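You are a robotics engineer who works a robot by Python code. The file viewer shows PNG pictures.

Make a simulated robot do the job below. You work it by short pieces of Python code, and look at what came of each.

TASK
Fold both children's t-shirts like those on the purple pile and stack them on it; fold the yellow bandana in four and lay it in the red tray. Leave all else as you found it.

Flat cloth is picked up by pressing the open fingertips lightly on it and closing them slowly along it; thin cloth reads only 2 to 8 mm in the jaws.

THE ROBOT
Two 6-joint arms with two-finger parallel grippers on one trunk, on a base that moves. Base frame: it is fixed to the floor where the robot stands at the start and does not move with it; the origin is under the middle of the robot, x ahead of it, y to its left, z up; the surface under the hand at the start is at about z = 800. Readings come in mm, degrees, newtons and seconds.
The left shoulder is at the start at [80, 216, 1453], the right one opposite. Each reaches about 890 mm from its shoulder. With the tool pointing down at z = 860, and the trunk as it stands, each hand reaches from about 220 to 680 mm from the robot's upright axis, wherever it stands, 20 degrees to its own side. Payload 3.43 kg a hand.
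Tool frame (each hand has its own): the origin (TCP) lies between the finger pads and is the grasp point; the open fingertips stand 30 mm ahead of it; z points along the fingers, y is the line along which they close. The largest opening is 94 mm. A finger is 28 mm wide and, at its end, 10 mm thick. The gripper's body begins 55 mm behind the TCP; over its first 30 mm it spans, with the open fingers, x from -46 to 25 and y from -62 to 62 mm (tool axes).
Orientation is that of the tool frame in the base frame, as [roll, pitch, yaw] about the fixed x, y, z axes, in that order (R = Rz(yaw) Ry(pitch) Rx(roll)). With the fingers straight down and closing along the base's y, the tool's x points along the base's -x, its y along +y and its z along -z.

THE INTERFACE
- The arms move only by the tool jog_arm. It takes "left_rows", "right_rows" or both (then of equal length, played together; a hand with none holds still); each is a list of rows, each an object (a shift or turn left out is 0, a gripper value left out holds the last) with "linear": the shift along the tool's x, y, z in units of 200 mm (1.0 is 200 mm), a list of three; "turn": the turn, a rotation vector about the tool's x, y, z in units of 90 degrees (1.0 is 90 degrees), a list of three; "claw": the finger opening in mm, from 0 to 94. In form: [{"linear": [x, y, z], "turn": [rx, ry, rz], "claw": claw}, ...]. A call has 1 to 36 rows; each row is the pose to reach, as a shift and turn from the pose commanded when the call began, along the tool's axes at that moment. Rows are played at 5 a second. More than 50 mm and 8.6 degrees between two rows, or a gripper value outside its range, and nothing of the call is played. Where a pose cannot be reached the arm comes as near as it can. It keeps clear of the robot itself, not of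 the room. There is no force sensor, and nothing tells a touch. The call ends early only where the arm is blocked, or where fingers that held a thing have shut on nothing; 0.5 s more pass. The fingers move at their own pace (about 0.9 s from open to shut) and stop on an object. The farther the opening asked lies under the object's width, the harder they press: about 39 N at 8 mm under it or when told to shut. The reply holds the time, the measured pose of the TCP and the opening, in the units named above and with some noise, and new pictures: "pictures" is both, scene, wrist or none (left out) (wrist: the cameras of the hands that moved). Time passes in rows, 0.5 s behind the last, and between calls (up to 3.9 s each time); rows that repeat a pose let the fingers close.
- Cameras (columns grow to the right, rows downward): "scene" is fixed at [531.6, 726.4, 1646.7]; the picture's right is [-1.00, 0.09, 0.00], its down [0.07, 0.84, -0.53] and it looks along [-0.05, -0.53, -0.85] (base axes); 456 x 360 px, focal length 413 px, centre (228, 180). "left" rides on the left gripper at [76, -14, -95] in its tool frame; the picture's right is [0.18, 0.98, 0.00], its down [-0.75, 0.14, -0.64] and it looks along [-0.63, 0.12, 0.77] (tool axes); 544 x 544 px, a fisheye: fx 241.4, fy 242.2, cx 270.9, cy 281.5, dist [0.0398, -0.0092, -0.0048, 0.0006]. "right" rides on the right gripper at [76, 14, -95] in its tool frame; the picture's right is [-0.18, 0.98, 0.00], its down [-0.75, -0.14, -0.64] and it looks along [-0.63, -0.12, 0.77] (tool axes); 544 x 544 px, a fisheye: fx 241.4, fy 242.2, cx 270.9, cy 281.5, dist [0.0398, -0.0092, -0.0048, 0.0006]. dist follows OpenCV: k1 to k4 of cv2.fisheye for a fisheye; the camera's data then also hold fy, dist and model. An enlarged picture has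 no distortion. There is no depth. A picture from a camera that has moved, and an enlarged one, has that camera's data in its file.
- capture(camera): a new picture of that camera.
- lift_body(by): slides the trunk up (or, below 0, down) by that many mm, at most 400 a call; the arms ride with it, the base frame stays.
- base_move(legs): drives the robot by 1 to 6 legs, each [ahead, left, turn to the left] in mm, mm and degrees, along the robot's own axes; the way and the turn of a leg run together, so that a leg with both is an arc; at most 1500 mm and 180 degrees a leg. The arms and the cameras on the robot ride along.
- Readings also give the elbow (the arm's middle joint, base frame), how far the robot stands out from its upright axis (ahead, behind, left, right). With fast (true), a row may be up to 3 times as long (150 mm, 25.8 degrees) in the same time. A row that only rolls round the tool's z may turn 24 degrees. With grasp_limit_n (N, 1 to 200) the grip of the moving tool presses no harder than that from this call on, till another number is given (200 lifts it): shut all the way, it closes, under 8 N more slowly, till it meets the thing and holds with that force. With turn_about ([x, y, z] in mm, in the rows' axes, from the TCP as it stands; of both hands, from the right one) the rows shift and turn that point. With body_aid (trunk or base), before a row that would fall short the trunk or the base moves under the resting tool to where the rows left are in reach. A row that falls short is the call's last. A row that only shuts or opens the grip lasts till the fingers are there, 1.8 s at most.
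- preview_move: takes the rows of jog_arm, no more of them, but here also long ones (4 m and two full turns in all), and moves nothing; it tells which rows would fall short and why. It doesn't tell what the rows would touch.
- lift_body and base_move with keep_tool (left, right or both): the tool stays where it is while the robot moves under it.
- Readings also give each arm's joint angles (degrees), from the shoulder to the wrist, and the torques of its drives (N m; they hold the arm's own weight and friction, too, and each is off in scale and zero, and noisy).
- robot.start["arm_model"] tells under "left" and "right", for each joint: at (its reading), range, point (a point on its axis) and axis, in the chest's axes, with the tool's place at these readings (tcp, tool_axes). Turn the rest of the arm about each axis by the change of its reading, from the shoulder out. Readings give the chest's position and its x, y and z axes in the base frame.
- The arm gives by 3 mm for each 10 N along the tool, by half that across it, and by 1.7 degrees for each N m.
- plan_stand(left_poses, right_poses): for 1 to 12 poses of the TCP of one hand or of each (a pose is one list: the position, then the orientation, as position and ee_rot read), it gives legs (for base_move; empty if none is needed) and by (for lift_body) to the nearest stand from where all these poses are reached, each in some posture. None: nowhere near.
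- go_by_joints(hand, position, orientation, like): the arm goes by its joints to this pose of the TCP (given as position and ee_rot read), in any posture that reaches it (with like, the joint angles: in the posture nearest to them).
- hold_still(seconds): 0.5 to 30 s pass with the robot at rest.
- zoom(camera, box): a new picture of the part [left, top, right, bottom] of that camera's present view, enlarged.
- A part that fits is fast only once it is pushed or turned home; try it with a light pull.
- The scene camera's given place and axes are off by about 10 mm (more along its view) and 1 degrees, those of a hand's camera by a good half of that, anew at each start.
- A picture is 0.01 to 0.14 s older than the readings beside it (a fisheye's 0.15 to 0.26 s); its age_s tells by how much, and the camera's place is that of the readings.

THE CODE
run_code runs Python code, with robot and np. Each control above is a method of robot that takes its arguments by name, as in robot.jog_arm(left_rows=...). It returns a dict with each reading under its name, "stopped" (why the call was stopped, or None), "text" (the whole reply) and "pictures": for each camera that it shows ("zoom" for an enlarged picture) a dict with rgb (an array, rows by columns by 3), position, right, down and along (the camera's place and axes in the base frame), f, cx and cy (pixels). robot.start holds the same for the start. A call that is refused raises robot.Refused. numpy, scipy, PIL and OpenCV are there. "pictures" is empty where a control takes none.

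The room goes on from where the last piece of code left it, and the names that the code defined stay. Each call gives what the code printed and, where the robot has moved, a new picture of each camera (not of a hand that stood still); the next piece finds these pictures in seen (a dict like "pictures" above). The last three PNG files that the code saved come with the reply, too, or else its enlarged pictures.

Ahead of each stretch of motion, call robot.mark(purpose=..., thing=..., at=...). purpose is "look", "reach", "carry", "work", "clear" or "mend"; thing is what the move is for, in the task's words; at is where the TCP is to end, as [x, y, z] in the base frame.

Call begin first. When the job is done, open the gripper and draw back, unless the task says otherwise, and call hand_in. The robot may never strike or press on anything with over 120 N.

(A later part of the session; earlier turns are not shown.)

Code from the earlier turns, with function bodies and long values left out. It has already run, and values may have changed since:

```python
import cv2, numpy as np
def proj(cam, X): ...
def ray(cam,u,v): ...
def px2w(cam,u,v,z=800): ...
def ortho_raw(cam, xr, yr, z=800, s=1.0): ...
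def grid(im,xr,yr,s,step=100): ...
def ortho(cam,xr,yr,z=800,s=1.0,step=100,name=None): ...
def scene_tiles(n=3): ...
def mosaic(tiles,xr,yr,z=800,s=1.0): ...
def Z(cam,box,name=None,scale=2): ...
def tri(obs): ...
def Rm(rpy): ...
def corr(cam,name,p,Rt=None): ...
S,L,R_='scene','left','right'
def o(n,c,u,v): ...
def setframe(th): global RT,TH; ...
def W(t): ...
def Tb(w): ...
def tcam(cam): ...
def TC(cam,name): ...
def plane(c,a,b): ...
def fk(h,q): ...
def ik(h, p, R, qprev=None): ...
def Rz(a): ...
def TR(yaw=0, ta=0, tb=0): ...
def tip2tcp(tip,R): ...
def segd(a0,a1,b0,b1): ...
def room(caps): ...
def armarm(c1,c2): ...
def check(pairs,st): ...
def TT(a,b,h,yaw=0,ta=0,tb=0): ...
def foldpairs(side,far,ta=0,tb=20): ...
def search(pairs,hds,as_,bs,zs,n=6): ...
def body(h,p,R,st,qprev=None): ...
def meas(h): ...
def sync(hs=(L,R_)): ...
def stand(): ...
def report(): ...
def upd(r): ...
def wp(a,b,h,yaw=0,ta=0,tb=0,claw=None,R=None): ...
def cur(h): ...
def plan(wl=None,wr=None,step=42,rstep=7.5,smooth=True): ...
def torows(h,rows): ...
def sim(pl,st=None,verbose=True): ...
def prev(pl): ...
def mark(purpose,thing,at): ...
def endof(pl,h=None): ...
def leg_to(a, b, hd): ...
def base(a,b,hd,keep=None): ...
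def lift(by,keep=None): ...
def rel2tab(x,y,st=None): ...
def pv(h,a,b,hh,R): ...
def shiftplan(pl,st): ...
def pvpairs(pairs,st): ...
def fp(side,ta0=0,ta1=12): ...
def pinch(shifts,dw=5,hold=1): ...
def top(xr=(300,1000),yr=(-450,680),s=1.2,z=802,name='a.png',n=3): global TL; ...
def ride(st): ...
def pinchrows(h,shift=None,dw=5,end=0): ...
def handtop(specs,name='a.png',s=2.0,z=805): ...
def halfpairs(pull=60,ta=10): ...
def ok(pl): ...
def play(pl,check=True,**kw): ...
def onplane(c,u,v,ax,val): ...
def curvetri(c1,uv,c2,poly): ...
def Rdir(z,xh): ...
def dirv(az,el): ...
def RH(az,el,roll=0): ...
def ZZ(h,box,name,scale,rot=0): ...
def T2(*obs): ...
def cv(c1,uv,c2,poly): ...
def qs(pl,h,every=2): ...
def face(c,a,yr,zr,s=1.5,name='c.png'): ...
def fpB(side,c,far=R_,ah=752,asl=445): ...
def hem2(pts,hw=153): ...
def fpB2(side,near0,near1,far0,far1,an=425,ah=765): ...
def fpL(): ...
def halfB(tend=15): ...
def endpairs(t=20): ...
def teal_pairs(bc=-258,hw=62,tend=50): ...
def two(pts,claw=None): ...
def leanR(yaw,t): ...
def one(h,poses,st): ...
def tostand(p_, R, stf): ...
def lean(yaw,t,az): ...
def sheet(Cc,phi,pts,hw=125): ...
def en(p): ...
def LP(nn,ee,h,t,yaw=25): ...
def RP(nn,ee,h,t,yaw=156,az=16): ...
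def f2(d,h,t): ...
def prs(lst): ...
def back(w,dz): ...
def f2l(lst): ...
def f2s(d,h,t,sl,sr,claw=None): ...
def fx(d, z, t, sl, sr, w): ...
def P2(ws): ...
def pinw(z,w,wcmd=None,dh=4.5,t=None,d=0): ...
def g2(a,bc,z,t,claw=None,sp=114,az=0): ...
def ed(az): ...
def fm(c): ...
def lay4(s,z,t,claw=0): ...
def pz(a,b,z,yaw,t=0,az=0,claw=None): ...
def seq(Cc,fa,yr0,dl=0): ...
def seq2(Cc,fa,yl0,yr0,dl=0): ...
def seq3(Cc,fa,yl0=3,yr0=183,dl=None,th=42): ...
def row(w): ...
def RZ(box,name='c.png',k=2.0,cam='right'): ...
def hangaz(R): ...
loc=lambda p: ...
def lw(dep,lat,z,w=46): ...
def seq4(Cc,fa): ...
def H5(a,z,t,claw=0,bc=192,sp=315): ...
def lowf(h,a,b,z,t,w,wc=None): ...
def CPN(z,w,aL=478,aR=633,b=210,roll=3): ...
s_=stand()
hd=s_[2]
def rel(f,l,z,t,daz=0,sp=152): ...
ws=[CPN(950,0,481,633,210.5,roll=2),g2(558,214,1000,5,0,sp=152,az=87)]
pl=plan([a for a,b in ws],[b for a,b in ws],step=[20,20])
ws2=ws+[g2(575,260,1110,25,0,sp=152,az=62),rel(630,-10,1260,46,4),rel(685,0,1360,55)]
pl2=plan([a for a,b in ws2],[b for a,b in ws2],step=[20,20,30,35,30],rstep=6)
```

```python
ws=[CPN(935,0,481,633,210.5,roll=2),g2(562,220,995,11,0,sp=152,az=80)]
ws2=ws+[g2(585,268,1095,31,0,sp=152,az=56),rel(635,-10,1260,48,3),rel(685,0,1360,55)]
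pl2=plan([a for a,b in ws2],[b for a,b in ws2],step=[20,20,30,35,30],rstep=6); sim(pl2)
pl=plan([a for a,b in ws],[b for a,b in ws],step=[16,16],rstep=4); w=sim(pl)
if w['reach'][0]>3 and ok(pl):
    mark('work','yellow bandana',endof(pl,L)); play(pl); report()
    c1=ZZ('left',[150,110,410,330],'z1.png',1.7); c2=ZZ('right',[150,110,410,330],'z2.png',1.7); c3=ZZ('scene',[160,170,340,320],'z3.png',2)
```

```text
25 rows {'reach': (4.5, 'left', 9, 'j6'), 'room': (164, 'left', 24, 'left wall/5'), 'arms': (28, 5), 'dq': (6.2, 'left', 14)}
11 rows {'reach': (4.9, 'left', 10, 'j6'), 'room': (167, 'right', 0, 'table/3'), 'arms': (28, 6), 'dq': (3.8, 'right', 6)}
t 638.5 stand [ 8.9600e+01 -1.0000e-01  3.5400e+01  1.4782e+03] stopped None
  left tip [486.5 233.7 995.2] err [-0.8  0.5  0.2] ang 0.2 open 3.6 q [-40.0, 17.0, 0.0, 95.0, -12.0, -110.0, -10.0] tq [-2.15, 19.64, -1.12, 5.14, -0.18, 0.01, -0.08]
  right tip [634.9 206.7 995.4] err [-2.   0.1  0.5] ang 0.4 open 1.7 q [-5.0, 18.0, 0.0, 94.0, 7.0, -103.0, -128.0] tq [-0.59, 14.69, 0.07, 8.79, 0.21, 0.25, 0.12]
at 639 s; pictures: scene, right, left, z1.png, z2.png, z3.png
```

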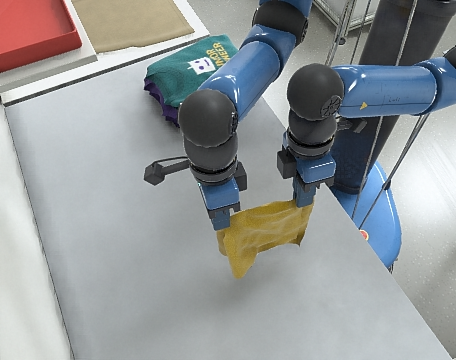

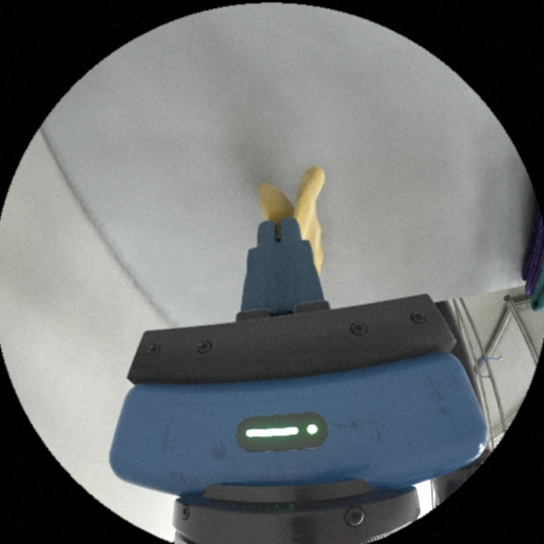

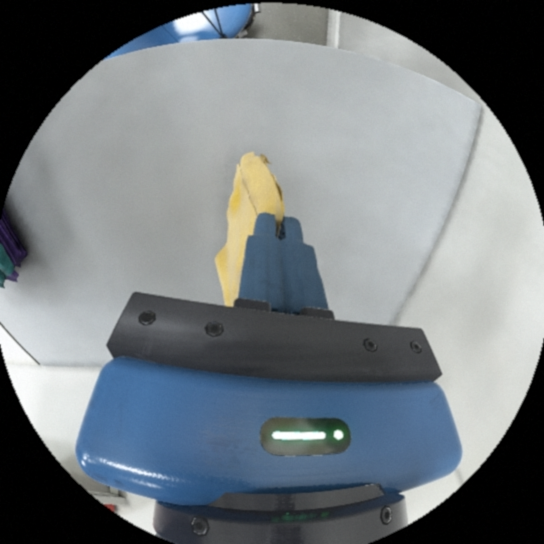

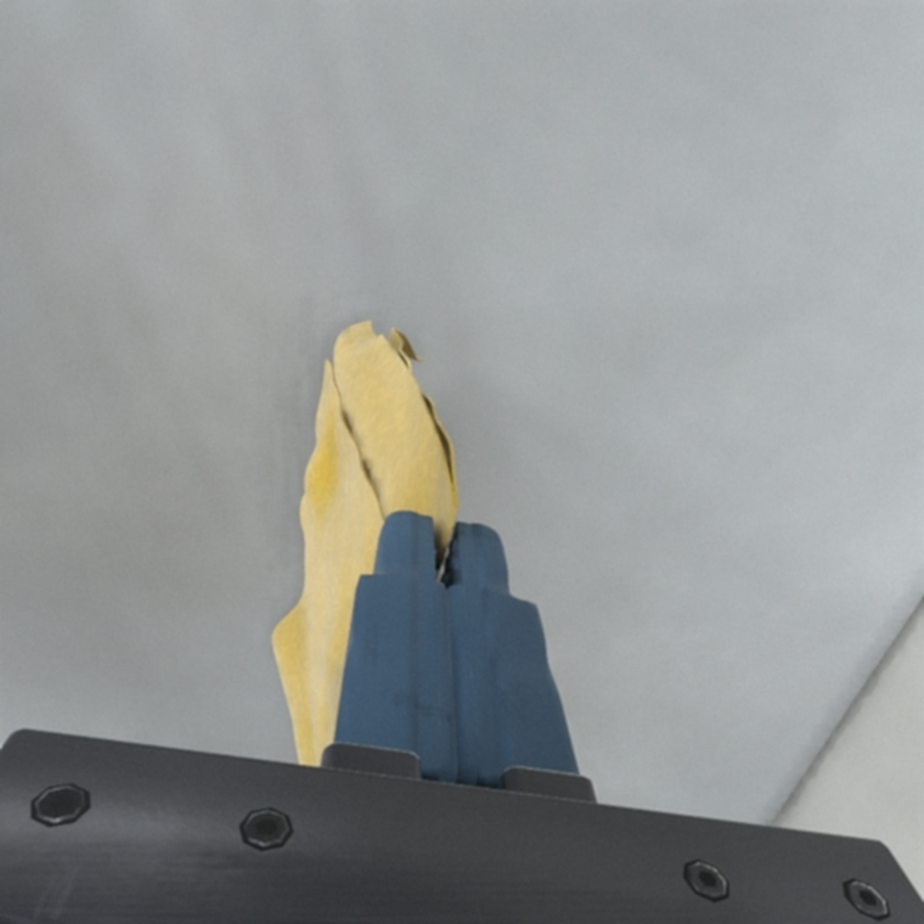

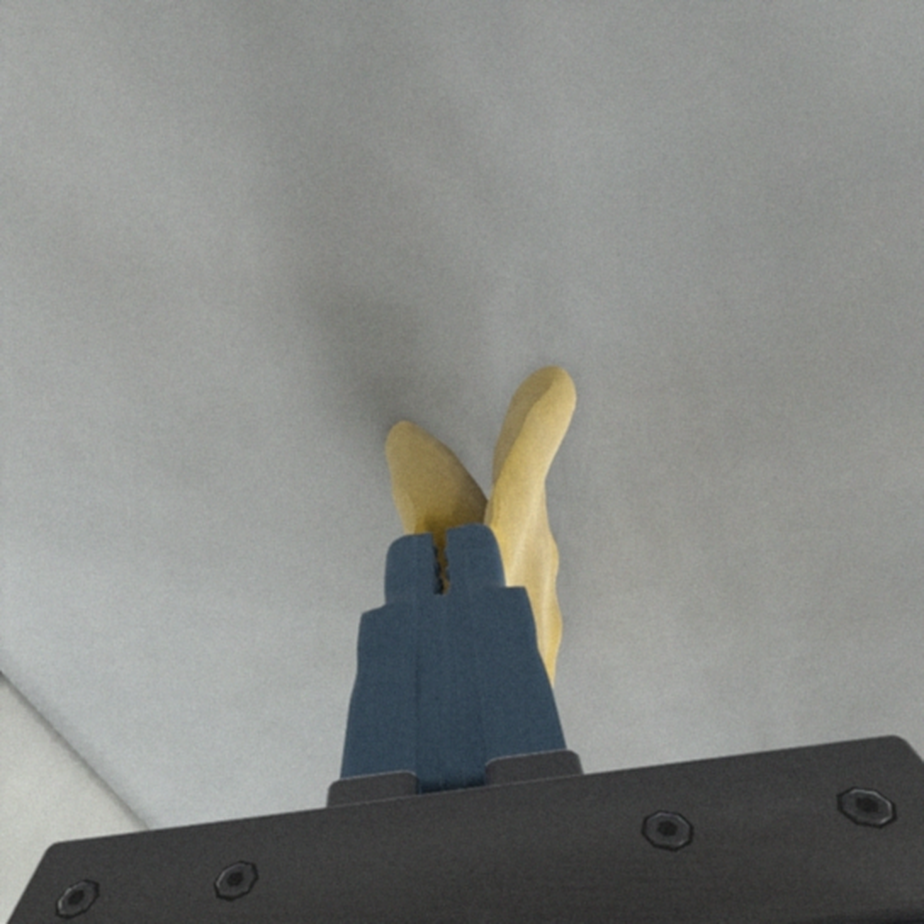

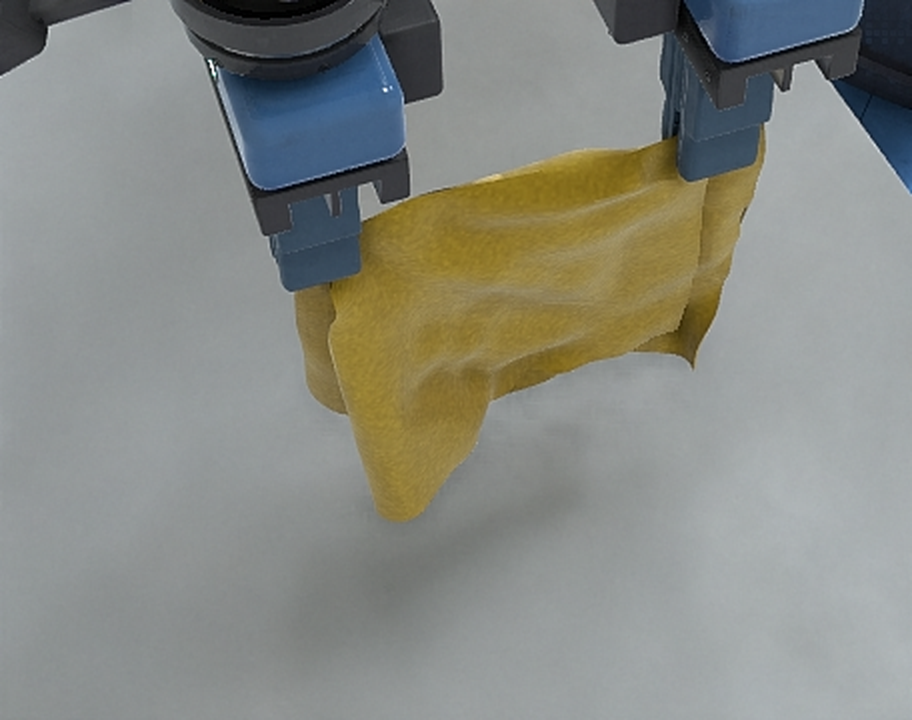

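```python
ws=[g2(585,268,1095,31,0,sp=152,az=56),rel(635,-10,1260,48,3),rel(670,0,1362,55)]
pl=plan([a for a,b in ws],[b for a,b in ws],step=[28,35,28],rstep=5); w=sim(pl)
assert w['reach'][0]>2 and ok(pl)
mark('carry','yellow bandana',(675,-182,1380)); play(pl); report()
print(leg_to(20,-258,0))
c3=ZZ('scene',[100,170,330,360],'z3.png',2)
```

```text
17 rows {'reach': (5.4, 'left', 0, 'j6'), 'room': (173, 'left', 16, 'left wall/5'), 'arms': (40, 0), 'dq': (5.8, 'left', 9)}
t 643.4 stand [ 8.9700e+01 -1.0000e-01  3.5400e+01  1.4782e+03] stopped None
  left tip [ 591.3  450.4 1362.1] err [-0.7  0.9  0.1] ang 0.3 open 2.5 q [-19.0, 39.0, 0.0, 117.0, -16.0, -102.0, -82.0] tq [-2.33, 23.68, -1.46, 3.83, -0.16, 1.73, -0.14]
  right tip [ 677.6  326.5 1362.5] err [-2.4  1.   0.5] ang 0.1 open 1.7 q [-20.0, 39.0, 0.0, 117.0, -16.0, -102.0, -82.0] tq [-0.09, 17.17, -0.25, 6.37, 0.12, 1.32, 0.18]
[-147.1313193221784, -228.16372810075515, -35.37349378639682]
at 644 s; pictures: scene, right, left, z3.png
```

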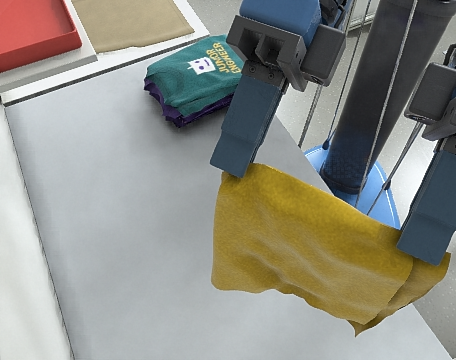

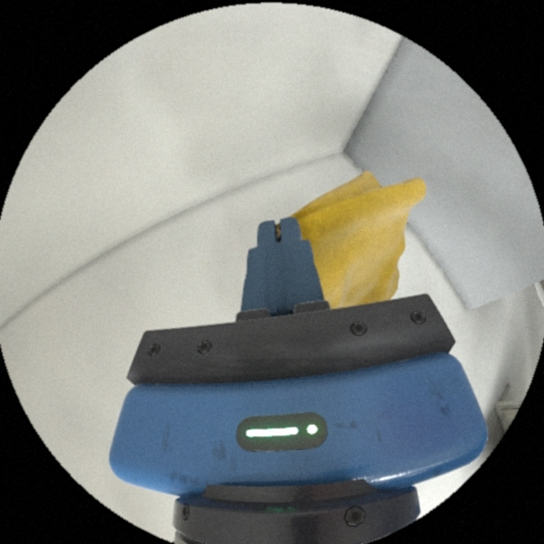

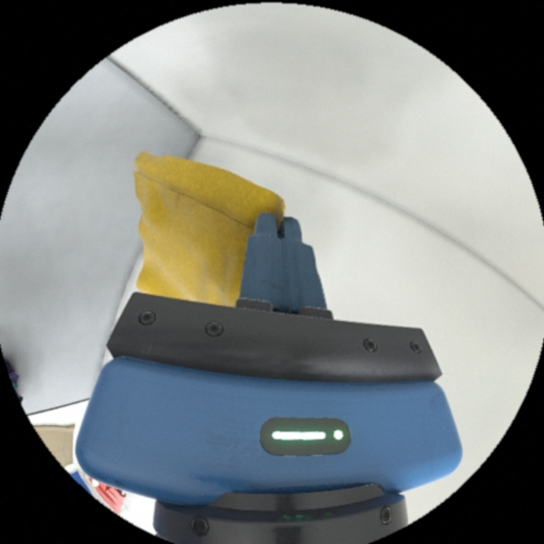

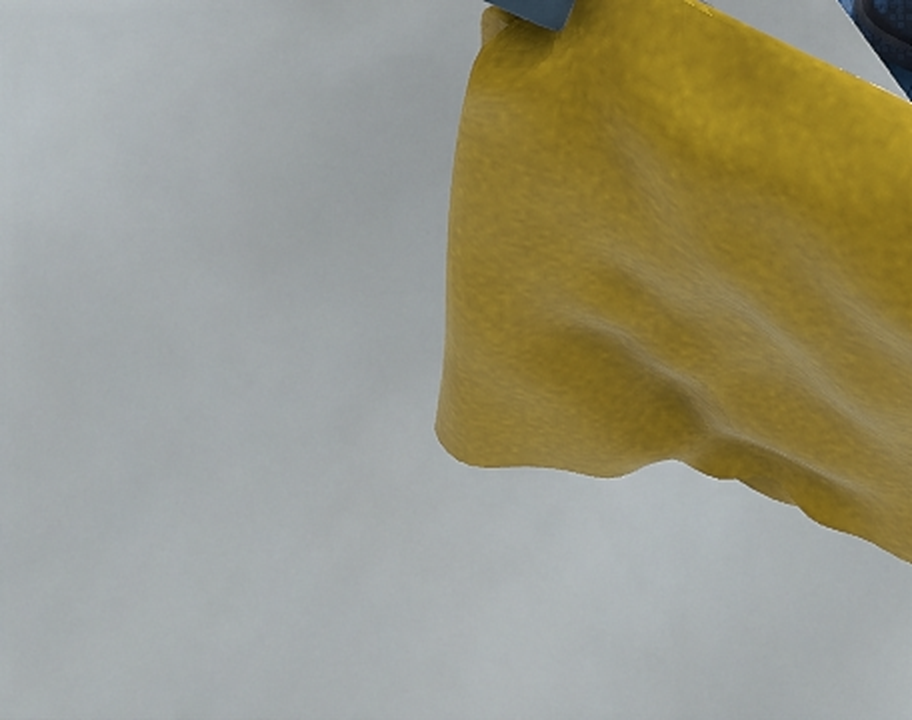

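```python
cL=ZZ('left',[110,120,330,340],'z1.png',1.7); cR=ZZ('right',[240,130,460,350],'z2.png',1.7); cS=ZZ('scene',[196,140,456,350],'z3.png',2.2)
```

```text
at 644 s; pictures: z1.png, z2.png, z3.png
```

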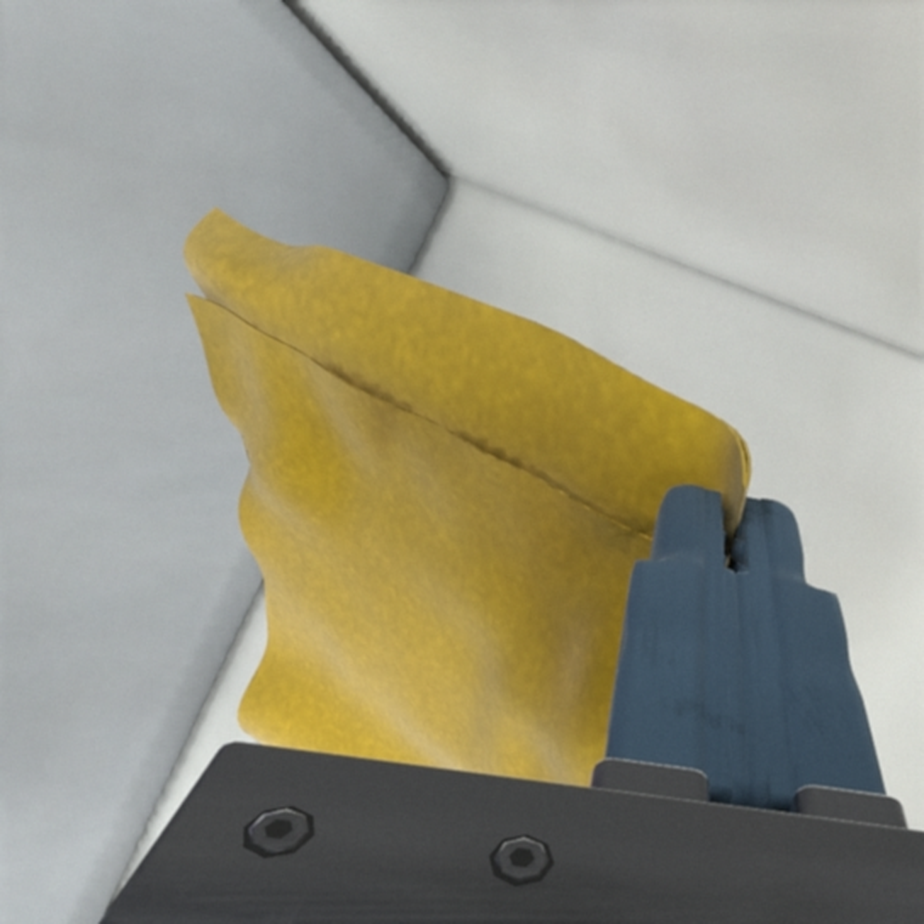

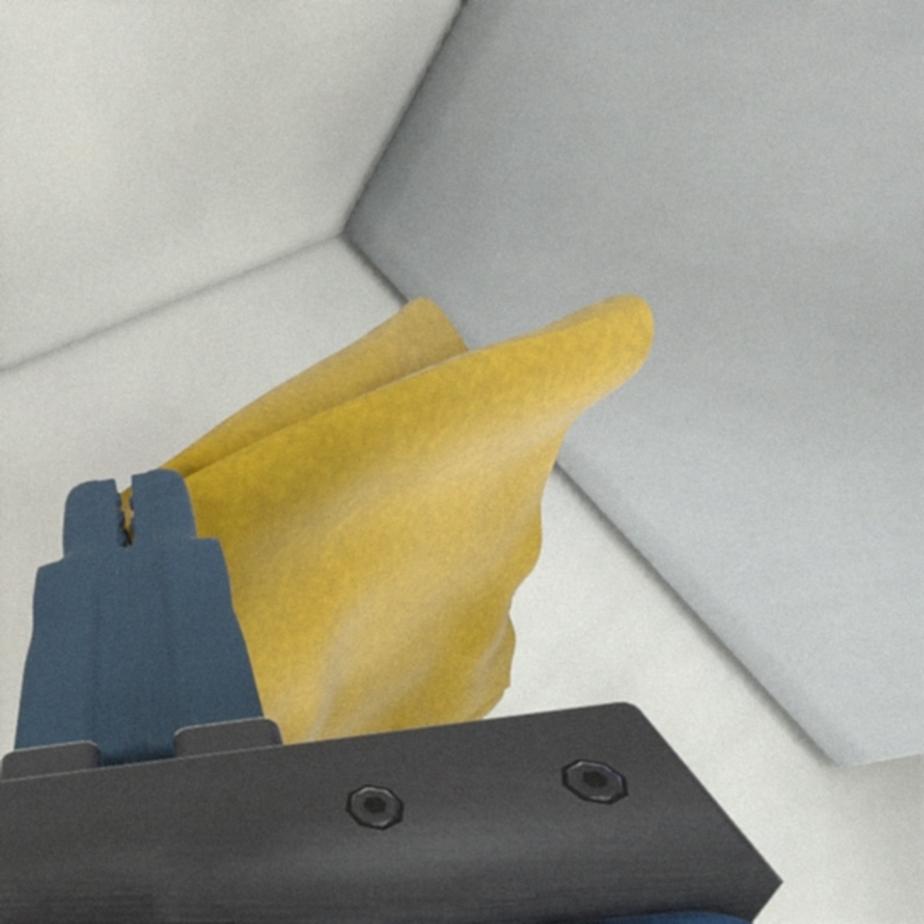

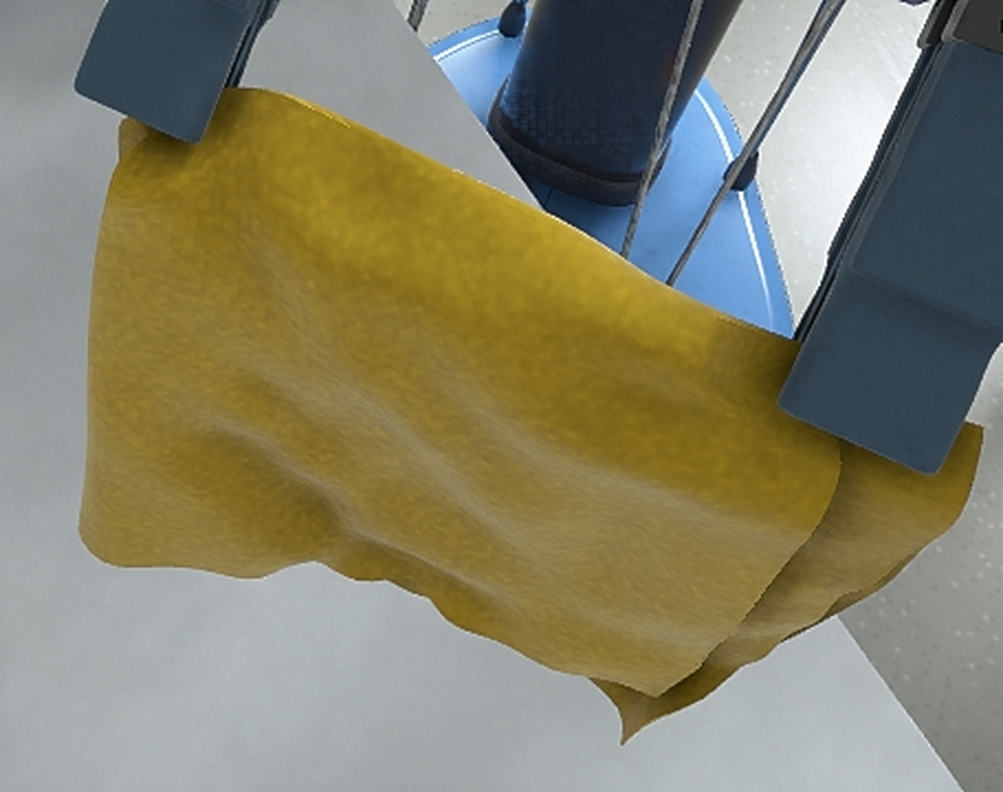

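```python
tm=(cur(L)[0]+cur(R_)[0])/2
def rl(p): return np.round(Rz(hd).T@(np.asarray(p[0] if isinstance(p,tuple) else p)-tm))
for nm,obs in dict(rear_fold=((cL,240,712),(cR,650,320)),front_fold=((cR,422,300),(cS,86,545)),rear_free_outer=((cL,188,294),(cR,509,686))).items():
    x=T2(*obs); print(nm,x,rl(x))
# left edge points on the plane through the left free edge
for nm,uv in dict(inner_rear=(218,209),inner_rear2=(184,245)).items():
    d=ray(cL,uv[0]/cL['k'],uv[1]/cL['k']); n=Rz(hd)@np.array([0,1,0])
    for l in (95,105):
        t=(l-(cL['position']-tm)@n)/(d@n); print(nm,l,rl(cL['position']+t*d))
for nm,uv in dict(front_outer=(657,695),front_inner=(623,744)).items():
    d=ray(cS,uv[0]/cS['k'],uv[1]/cS['k'])
    for z in (1200,1210,1220):
        t=(z-cS['position'][2])/d[2]; print(nm,z,rl(cS['position']+t*d))
```

```text
rear_fold (array([ 663.6,  321.5, 1188.2]), array([0.6, 0.6])) [ -16.  -70. -174.]
front_fold (array([ 716.3,  355.7, 1204.3]), array([2.1, 2.1])) [  47.  -72. -158.]
rear_free_outer (array([ 588.1,  446.2, 1194.7]), array([0.6, 0.6])) [  -5.   76. -167.]
inner_rear 95 [   5.   95. -166.]
inner_rear 105 [ -17.  105. -124.]
inner_rear2 95 [ -19.   95. -137.]
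inner_rear2 105 [ -37.  105. -100.]
front_outer 1200 [   9.   86. -162.]
front_outer 1210 [  12.   84. -152.]
front_outer 1220 [  15.   82. -142.]
front_inner 1200 [  25.   82. -162.]
front_inner 1210 [  28.   80. -152.]
front_inner 1220 [  31.   79. -142.]
at 644 s; pictures: none, as the robot has not moved
```

```python
mark('carry','yellow bandana',(665,-185,1380))
r=base(20,-262,0); report(); print(r['stopped'])
cL=ZZ('left',[60,110,400,450],'z1.png',1.7); cR=ZZ('right',[150,110,490,450],'z2.png',1.7); cS=ZZ('scene',[0,0,200,150],'z3.png',2.2)
```

```text
t 646.7 stand [ 1.9900e+01 -2.5600e+02 -5.0000e-01  1.4782e+03] stopped None
  left tip [ 689.7 -184.4 1360.9] err [0. 0. 0.] ang 0.0 open 2.5 q [-19.0, 39.0, 0.0, 117.0, -16.0, -102.0, -82.0] tq [-2.09, 24.12, -1.09, 3.72, -0.03, 1.56, -0.24]
  right tip [ 687.6 -335.7 1362.2] err [0. 0. 0.] ang 0.0 open 1.7 q [-20.0, 39.0, 0.0, 117.0, -16.0, -102.0, -82.0] tq [-0.18, 17.83, -0.16, 6.01, -0.04, 1.1, 0.21]
None
at 649 s; pictures: scene, right, left, z1.png, z2.png, z3.png
```

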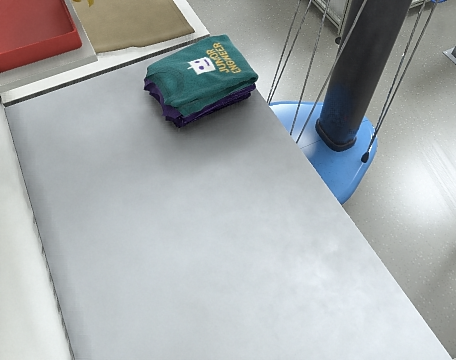

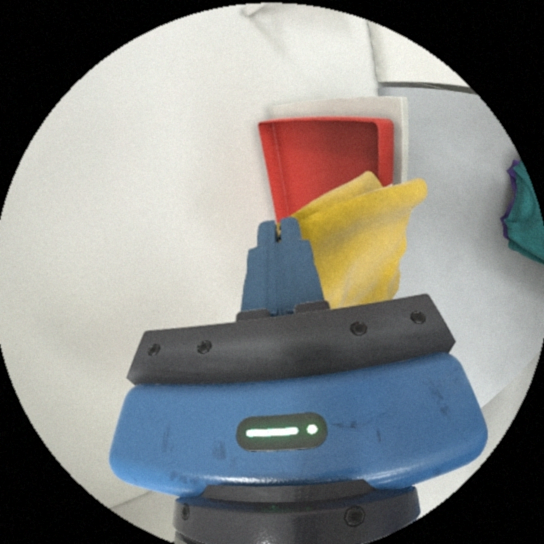

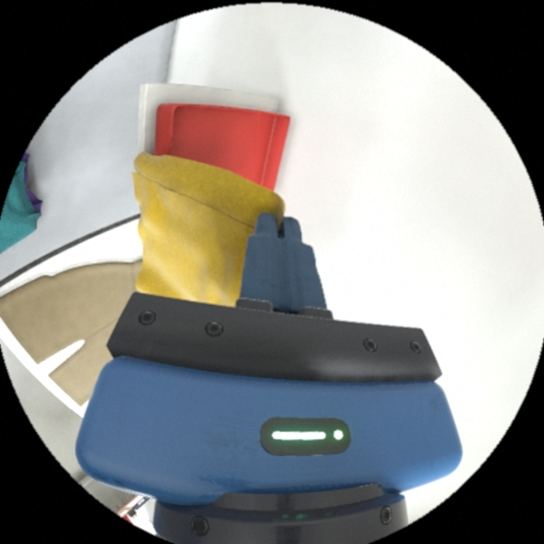

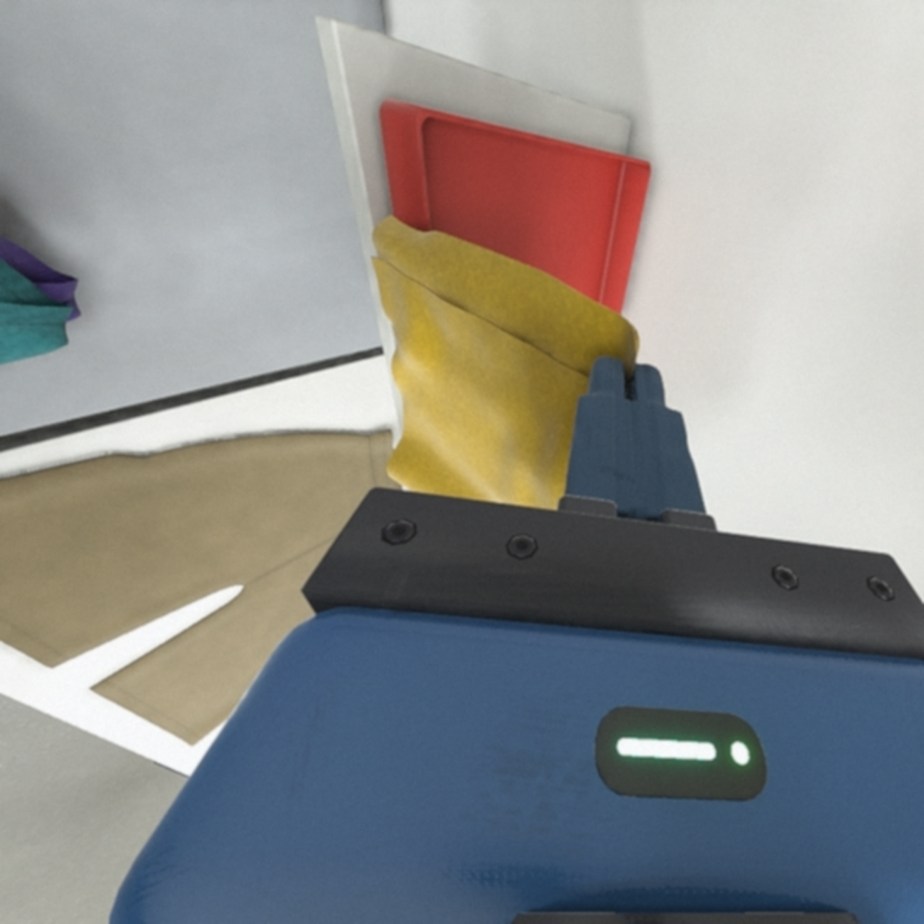

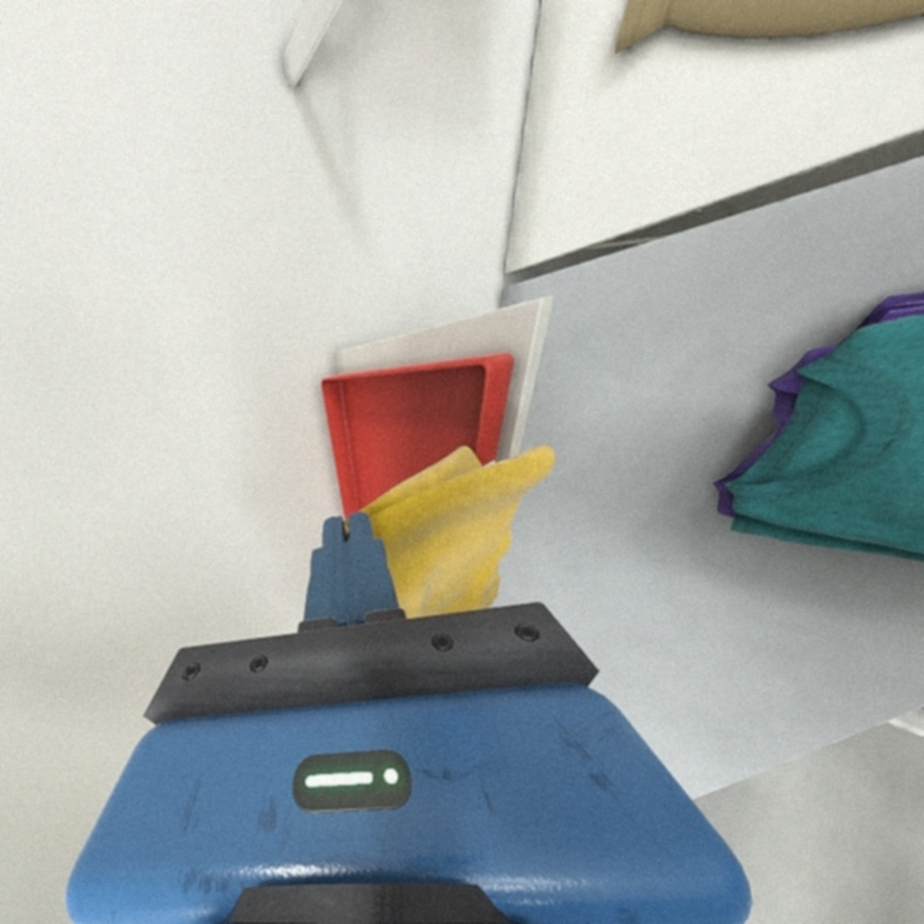

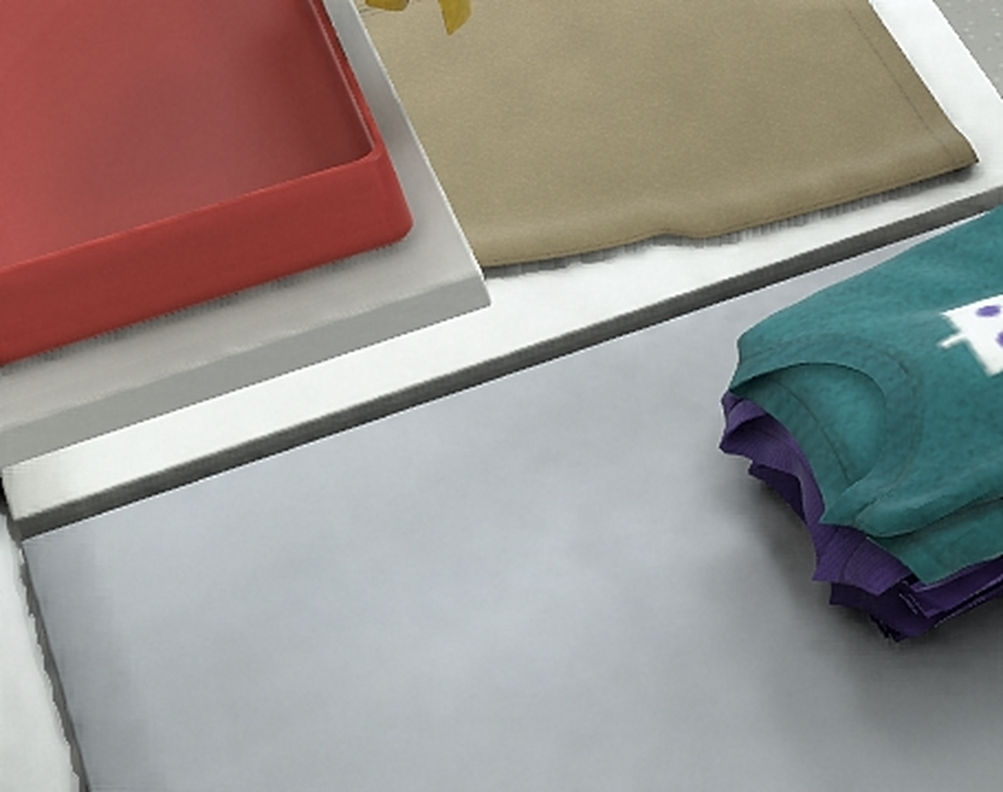

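```python
cL=ZZ('left',[140,60,310,230],'z1.png',1.8); cR=ZZ('right',[245,75,415,245],'z2.png',1.8); cS=ZZ('scene',[0,0,110,85],'z3.png',2.2)
```

```text
at 649 s; pictures: z1.png, z2.png, z3.png
```

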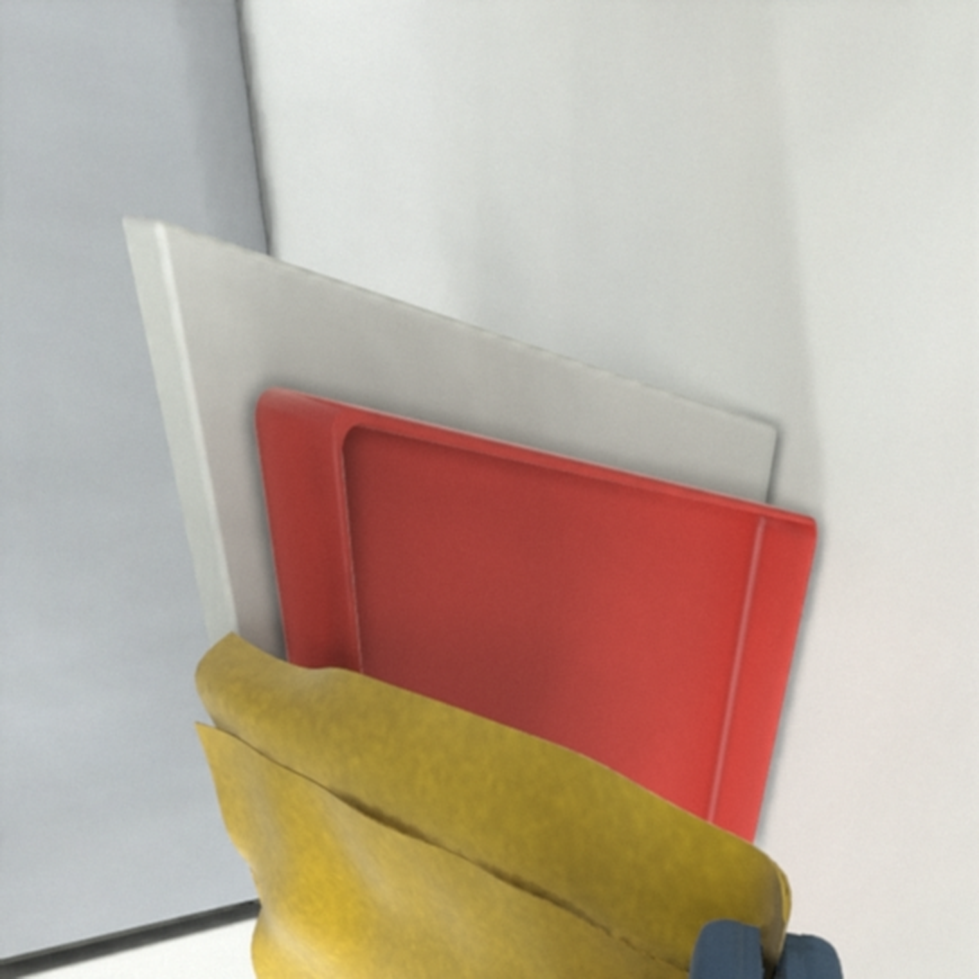

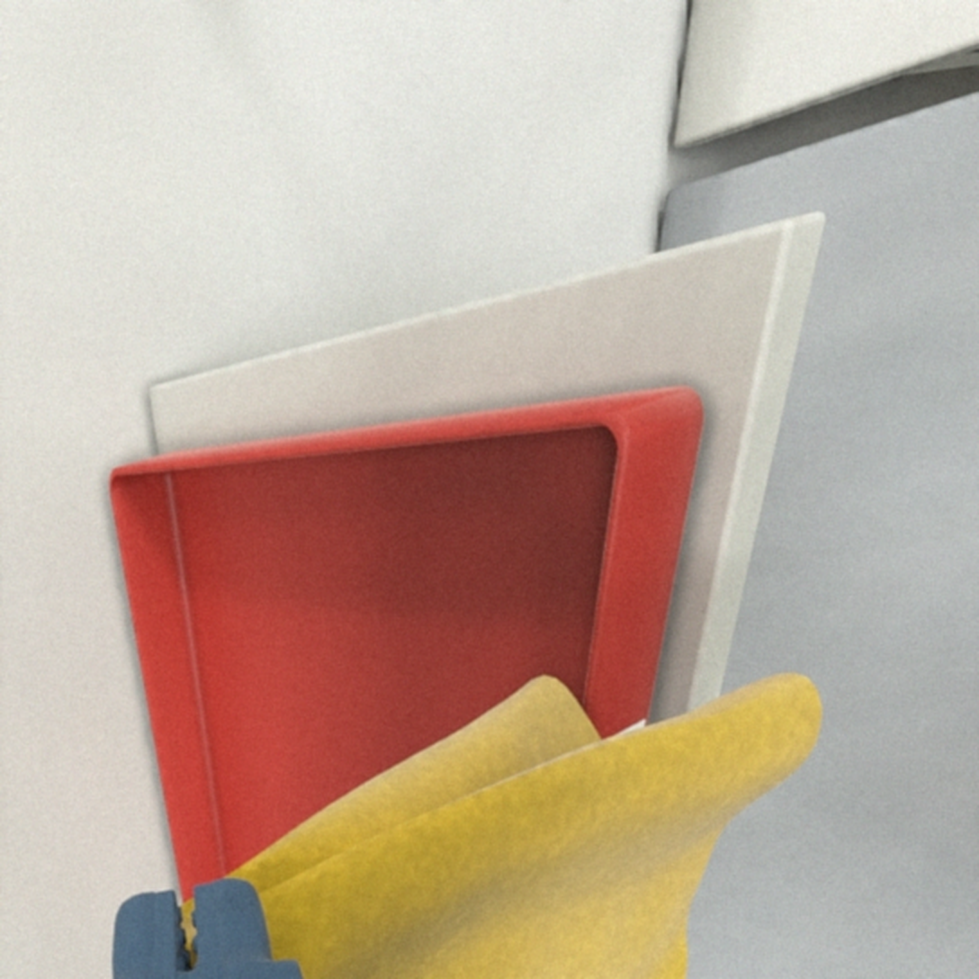

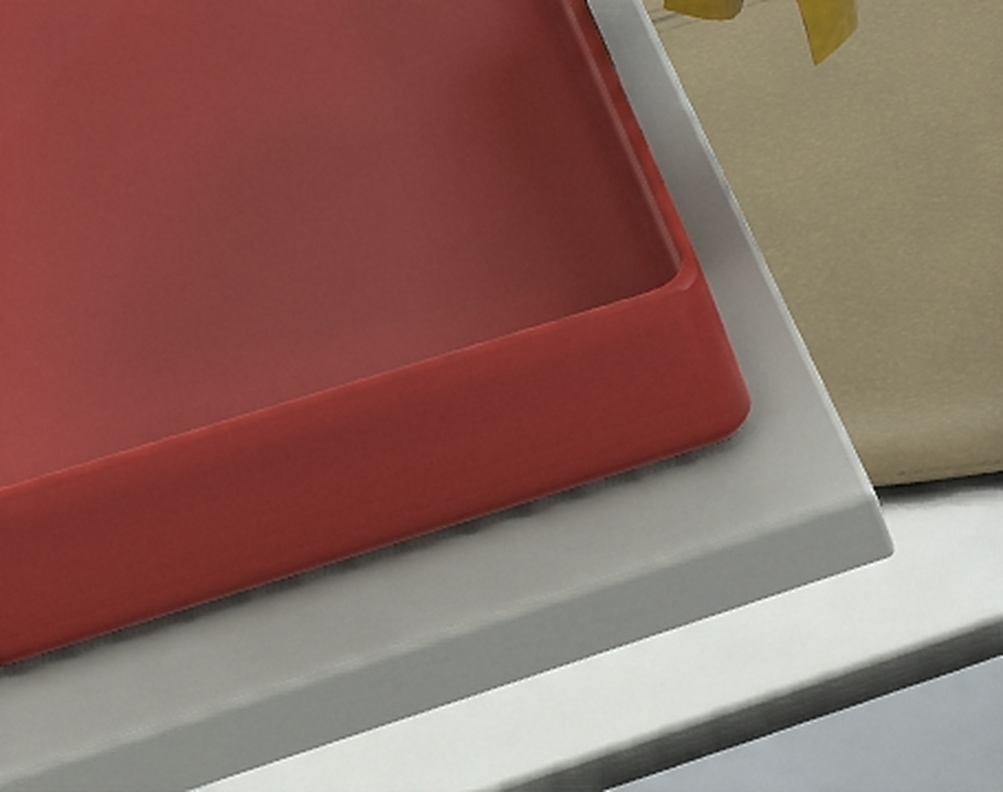

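```python
print('rim FL',T2((cL,349,428),(cS,681,277)))
print('foot FL',T2((cL,259,396),(cS,747,424)))
print('shelf top FL',T2((cL,162,226),(cS,868,490)))
print('shelf bot FL',T2((cL,124,217),(cS,892,552)))
def op(c,u,v,z): return onplane(c,u/c['k'],v/c['k'],2,z)[:2].tolist()
for z in (1186,1190,1194):
    print(z,'L front in',op(cL,343,460,z),op(cL,362,668,z),'L side in',op(cL,380,431,z),op(cL,760,515,z),'L far',op(cL,812,530,z),op(cL,750,840,z),
      '| R front',op(cR,616,460,z),op(cR,584,705,z),'R side',op(cR,590,427,z),op(cR,180,471,z),'R far',op(cR,114,490,z),op(cR,182,890,z))
for z in (1157,1160,1163):
    print(z,'far floor line L',op(cL,763,522,z),op(cL,712,818,z),'R',op(cR,169,480,z),op(cR,224,872,z),'front foot',op(cL,257,420,z),op(cL,287,655,z),op(cR,703,420,z),op(cR,652,715,z),'shelf back',op(cL,776,428,z),op(cR,151,386,z))
```

```text
rim FL (array([ 732.8, -126.4, 1191.8]), array([0.8, 0.8]))
foot FL (array([ 731.1, -125.3, 1158.7]), array([0.4, 0.4]))
shelf top FL (array([ 715.9, -100. , 1156.8]), array([0., 0.]))
shelf bot FL (array([ 715.6,  -99.7, 1142. ]), array([0., 0.]))
1186 L front in [735.0, -134.0] [734.0, -180.0] L side in [747.0, -126.0] [927.0, -129.0] L far [972.0, -131.0] [971.0, -274.0] | R front [732.0, -385.0] [733.0, -326.0] R side [741.0, -392.0] [921.0, -396.0] R far [973.0, -393.0] [978.0, -196.0]
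1190 L front in [732.0, -133.0] [732.0, -179.0] L side in [744.0, -126.0] [921.0, -129.0] L far [965.0, -131.0] [964.0, -271.0] | R front [730.0, -385.0] [730.0, -327.0] R side [738.0, -393.0] [915.0, -396.0] R far [967.0, -393.0] [972.0, -200.0]
1194 L front in [730.0, -133.0] [729.0, -178.0] L side in [741.0, -126.0] [915.0, -129.0] L far [958.0, -131.0] [957.0, -268.0] | R front [727.0, -386.0] [728.0, -329.0] R side [735.0, -393.0] [910.0, -397.0] R far [960.0, -393.0] [965.0, -203.0]
1157 far floor line L [974.0, -133.0] [972.0, -272.0] R [972.0, -391.0] [974.0, -197.0] front foot [731.0, -130.0] [729.0, -184.0] [728.0, -388.0] [728.0, -315.0] shelf back [972.0, -100.0] [975.0, -425.0]
1160 far floor line L [970.0, -133.0] [967.0, -270.0] R [967.0, -391.0] [970.0, -199.0] front foot [729.0, -130.0] [728.0, -183.0] [726.0, -388.0] [727.0, -316.0] shelf back [968.0, -100.0] [970.0, -425.0]
1163 far floor line L [965.0, -133.0] [963.0, -268.0] R [963.0, -391.0] [965.0, -202.0] front foot [728.0, -130.0] [726.0, -183.0] [725.0, -388.0] [725.0, -317.0] shelf back [963.0, -100.0] [966.0, -425.0]
at 649 s; pictures: none, as the robot has not moved
```

```python
def TY(a,z,t,dz=0,bc=-268,claw=0):
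    l,r=g2(a,bc,z,t,claw,sp=np.sqrt(152**2-dz**2)); return l,(r[0]+np.array([0,0,dz]),r[1],r[2])
ws=[TY(730,1380,56,3,-263),TY(810,1378,58,6,-267),TY(900,1352,60,7),TY(936,1340,60,7)]
pl=plan([a for a,b in ws],[b for a,b in ws],step=[24,30,30,13]); w=sim(pl)
assert w['reach'][0]>2 and ok(pl)
mark('carry','yellow bandana',endof(pl,L)); play(pl); report()
cL=ZZ('left',[90,110,330,350],'z1.png',1.7); cR=ZZ('right',[230,110,470,350],'z2.png',1.7); cS=ZZ('scene',[0,0,110,85],'z3.png',2.0)
```

```text
12 rows {'reach': (14.2, 'right', 0, 'j6'), 'room': (22, 'right', 11, 'back wall/6'), 'arms': (62, 11), 'dq': (6.7, 'left', 7)}
t 652.2 stand [ 1.7700e+01 -2.5930e+02 -5.0000e-01  1.4782e+03] stopped None
  left tip [ 934.1 -195.1 1341.2] err [-1.8 -3.   1.2] ang 0.1 open 2.5 q [-13.0, 65.0, 0.0, 49.0, -14.0, -56.0, -75.0] tq [-1.63, 34.33, -0.69, 6.15, -0.15, 1.47, -0.18]
  right tip [ 934.2 -346.8 1348.3] err [-1.8 -3.   1.3] ang 0.2 open 1.7 q [-12.0, 66.0, 0.0, 50.0, -12.0, -57.0, -78.0] tq [-0.61, 24.44, -0.44, 10.43, 0.05, 1.13, 0.14]
at 653 s; pictures: scene, right, left, z1.png, z2.png, z3.png
```

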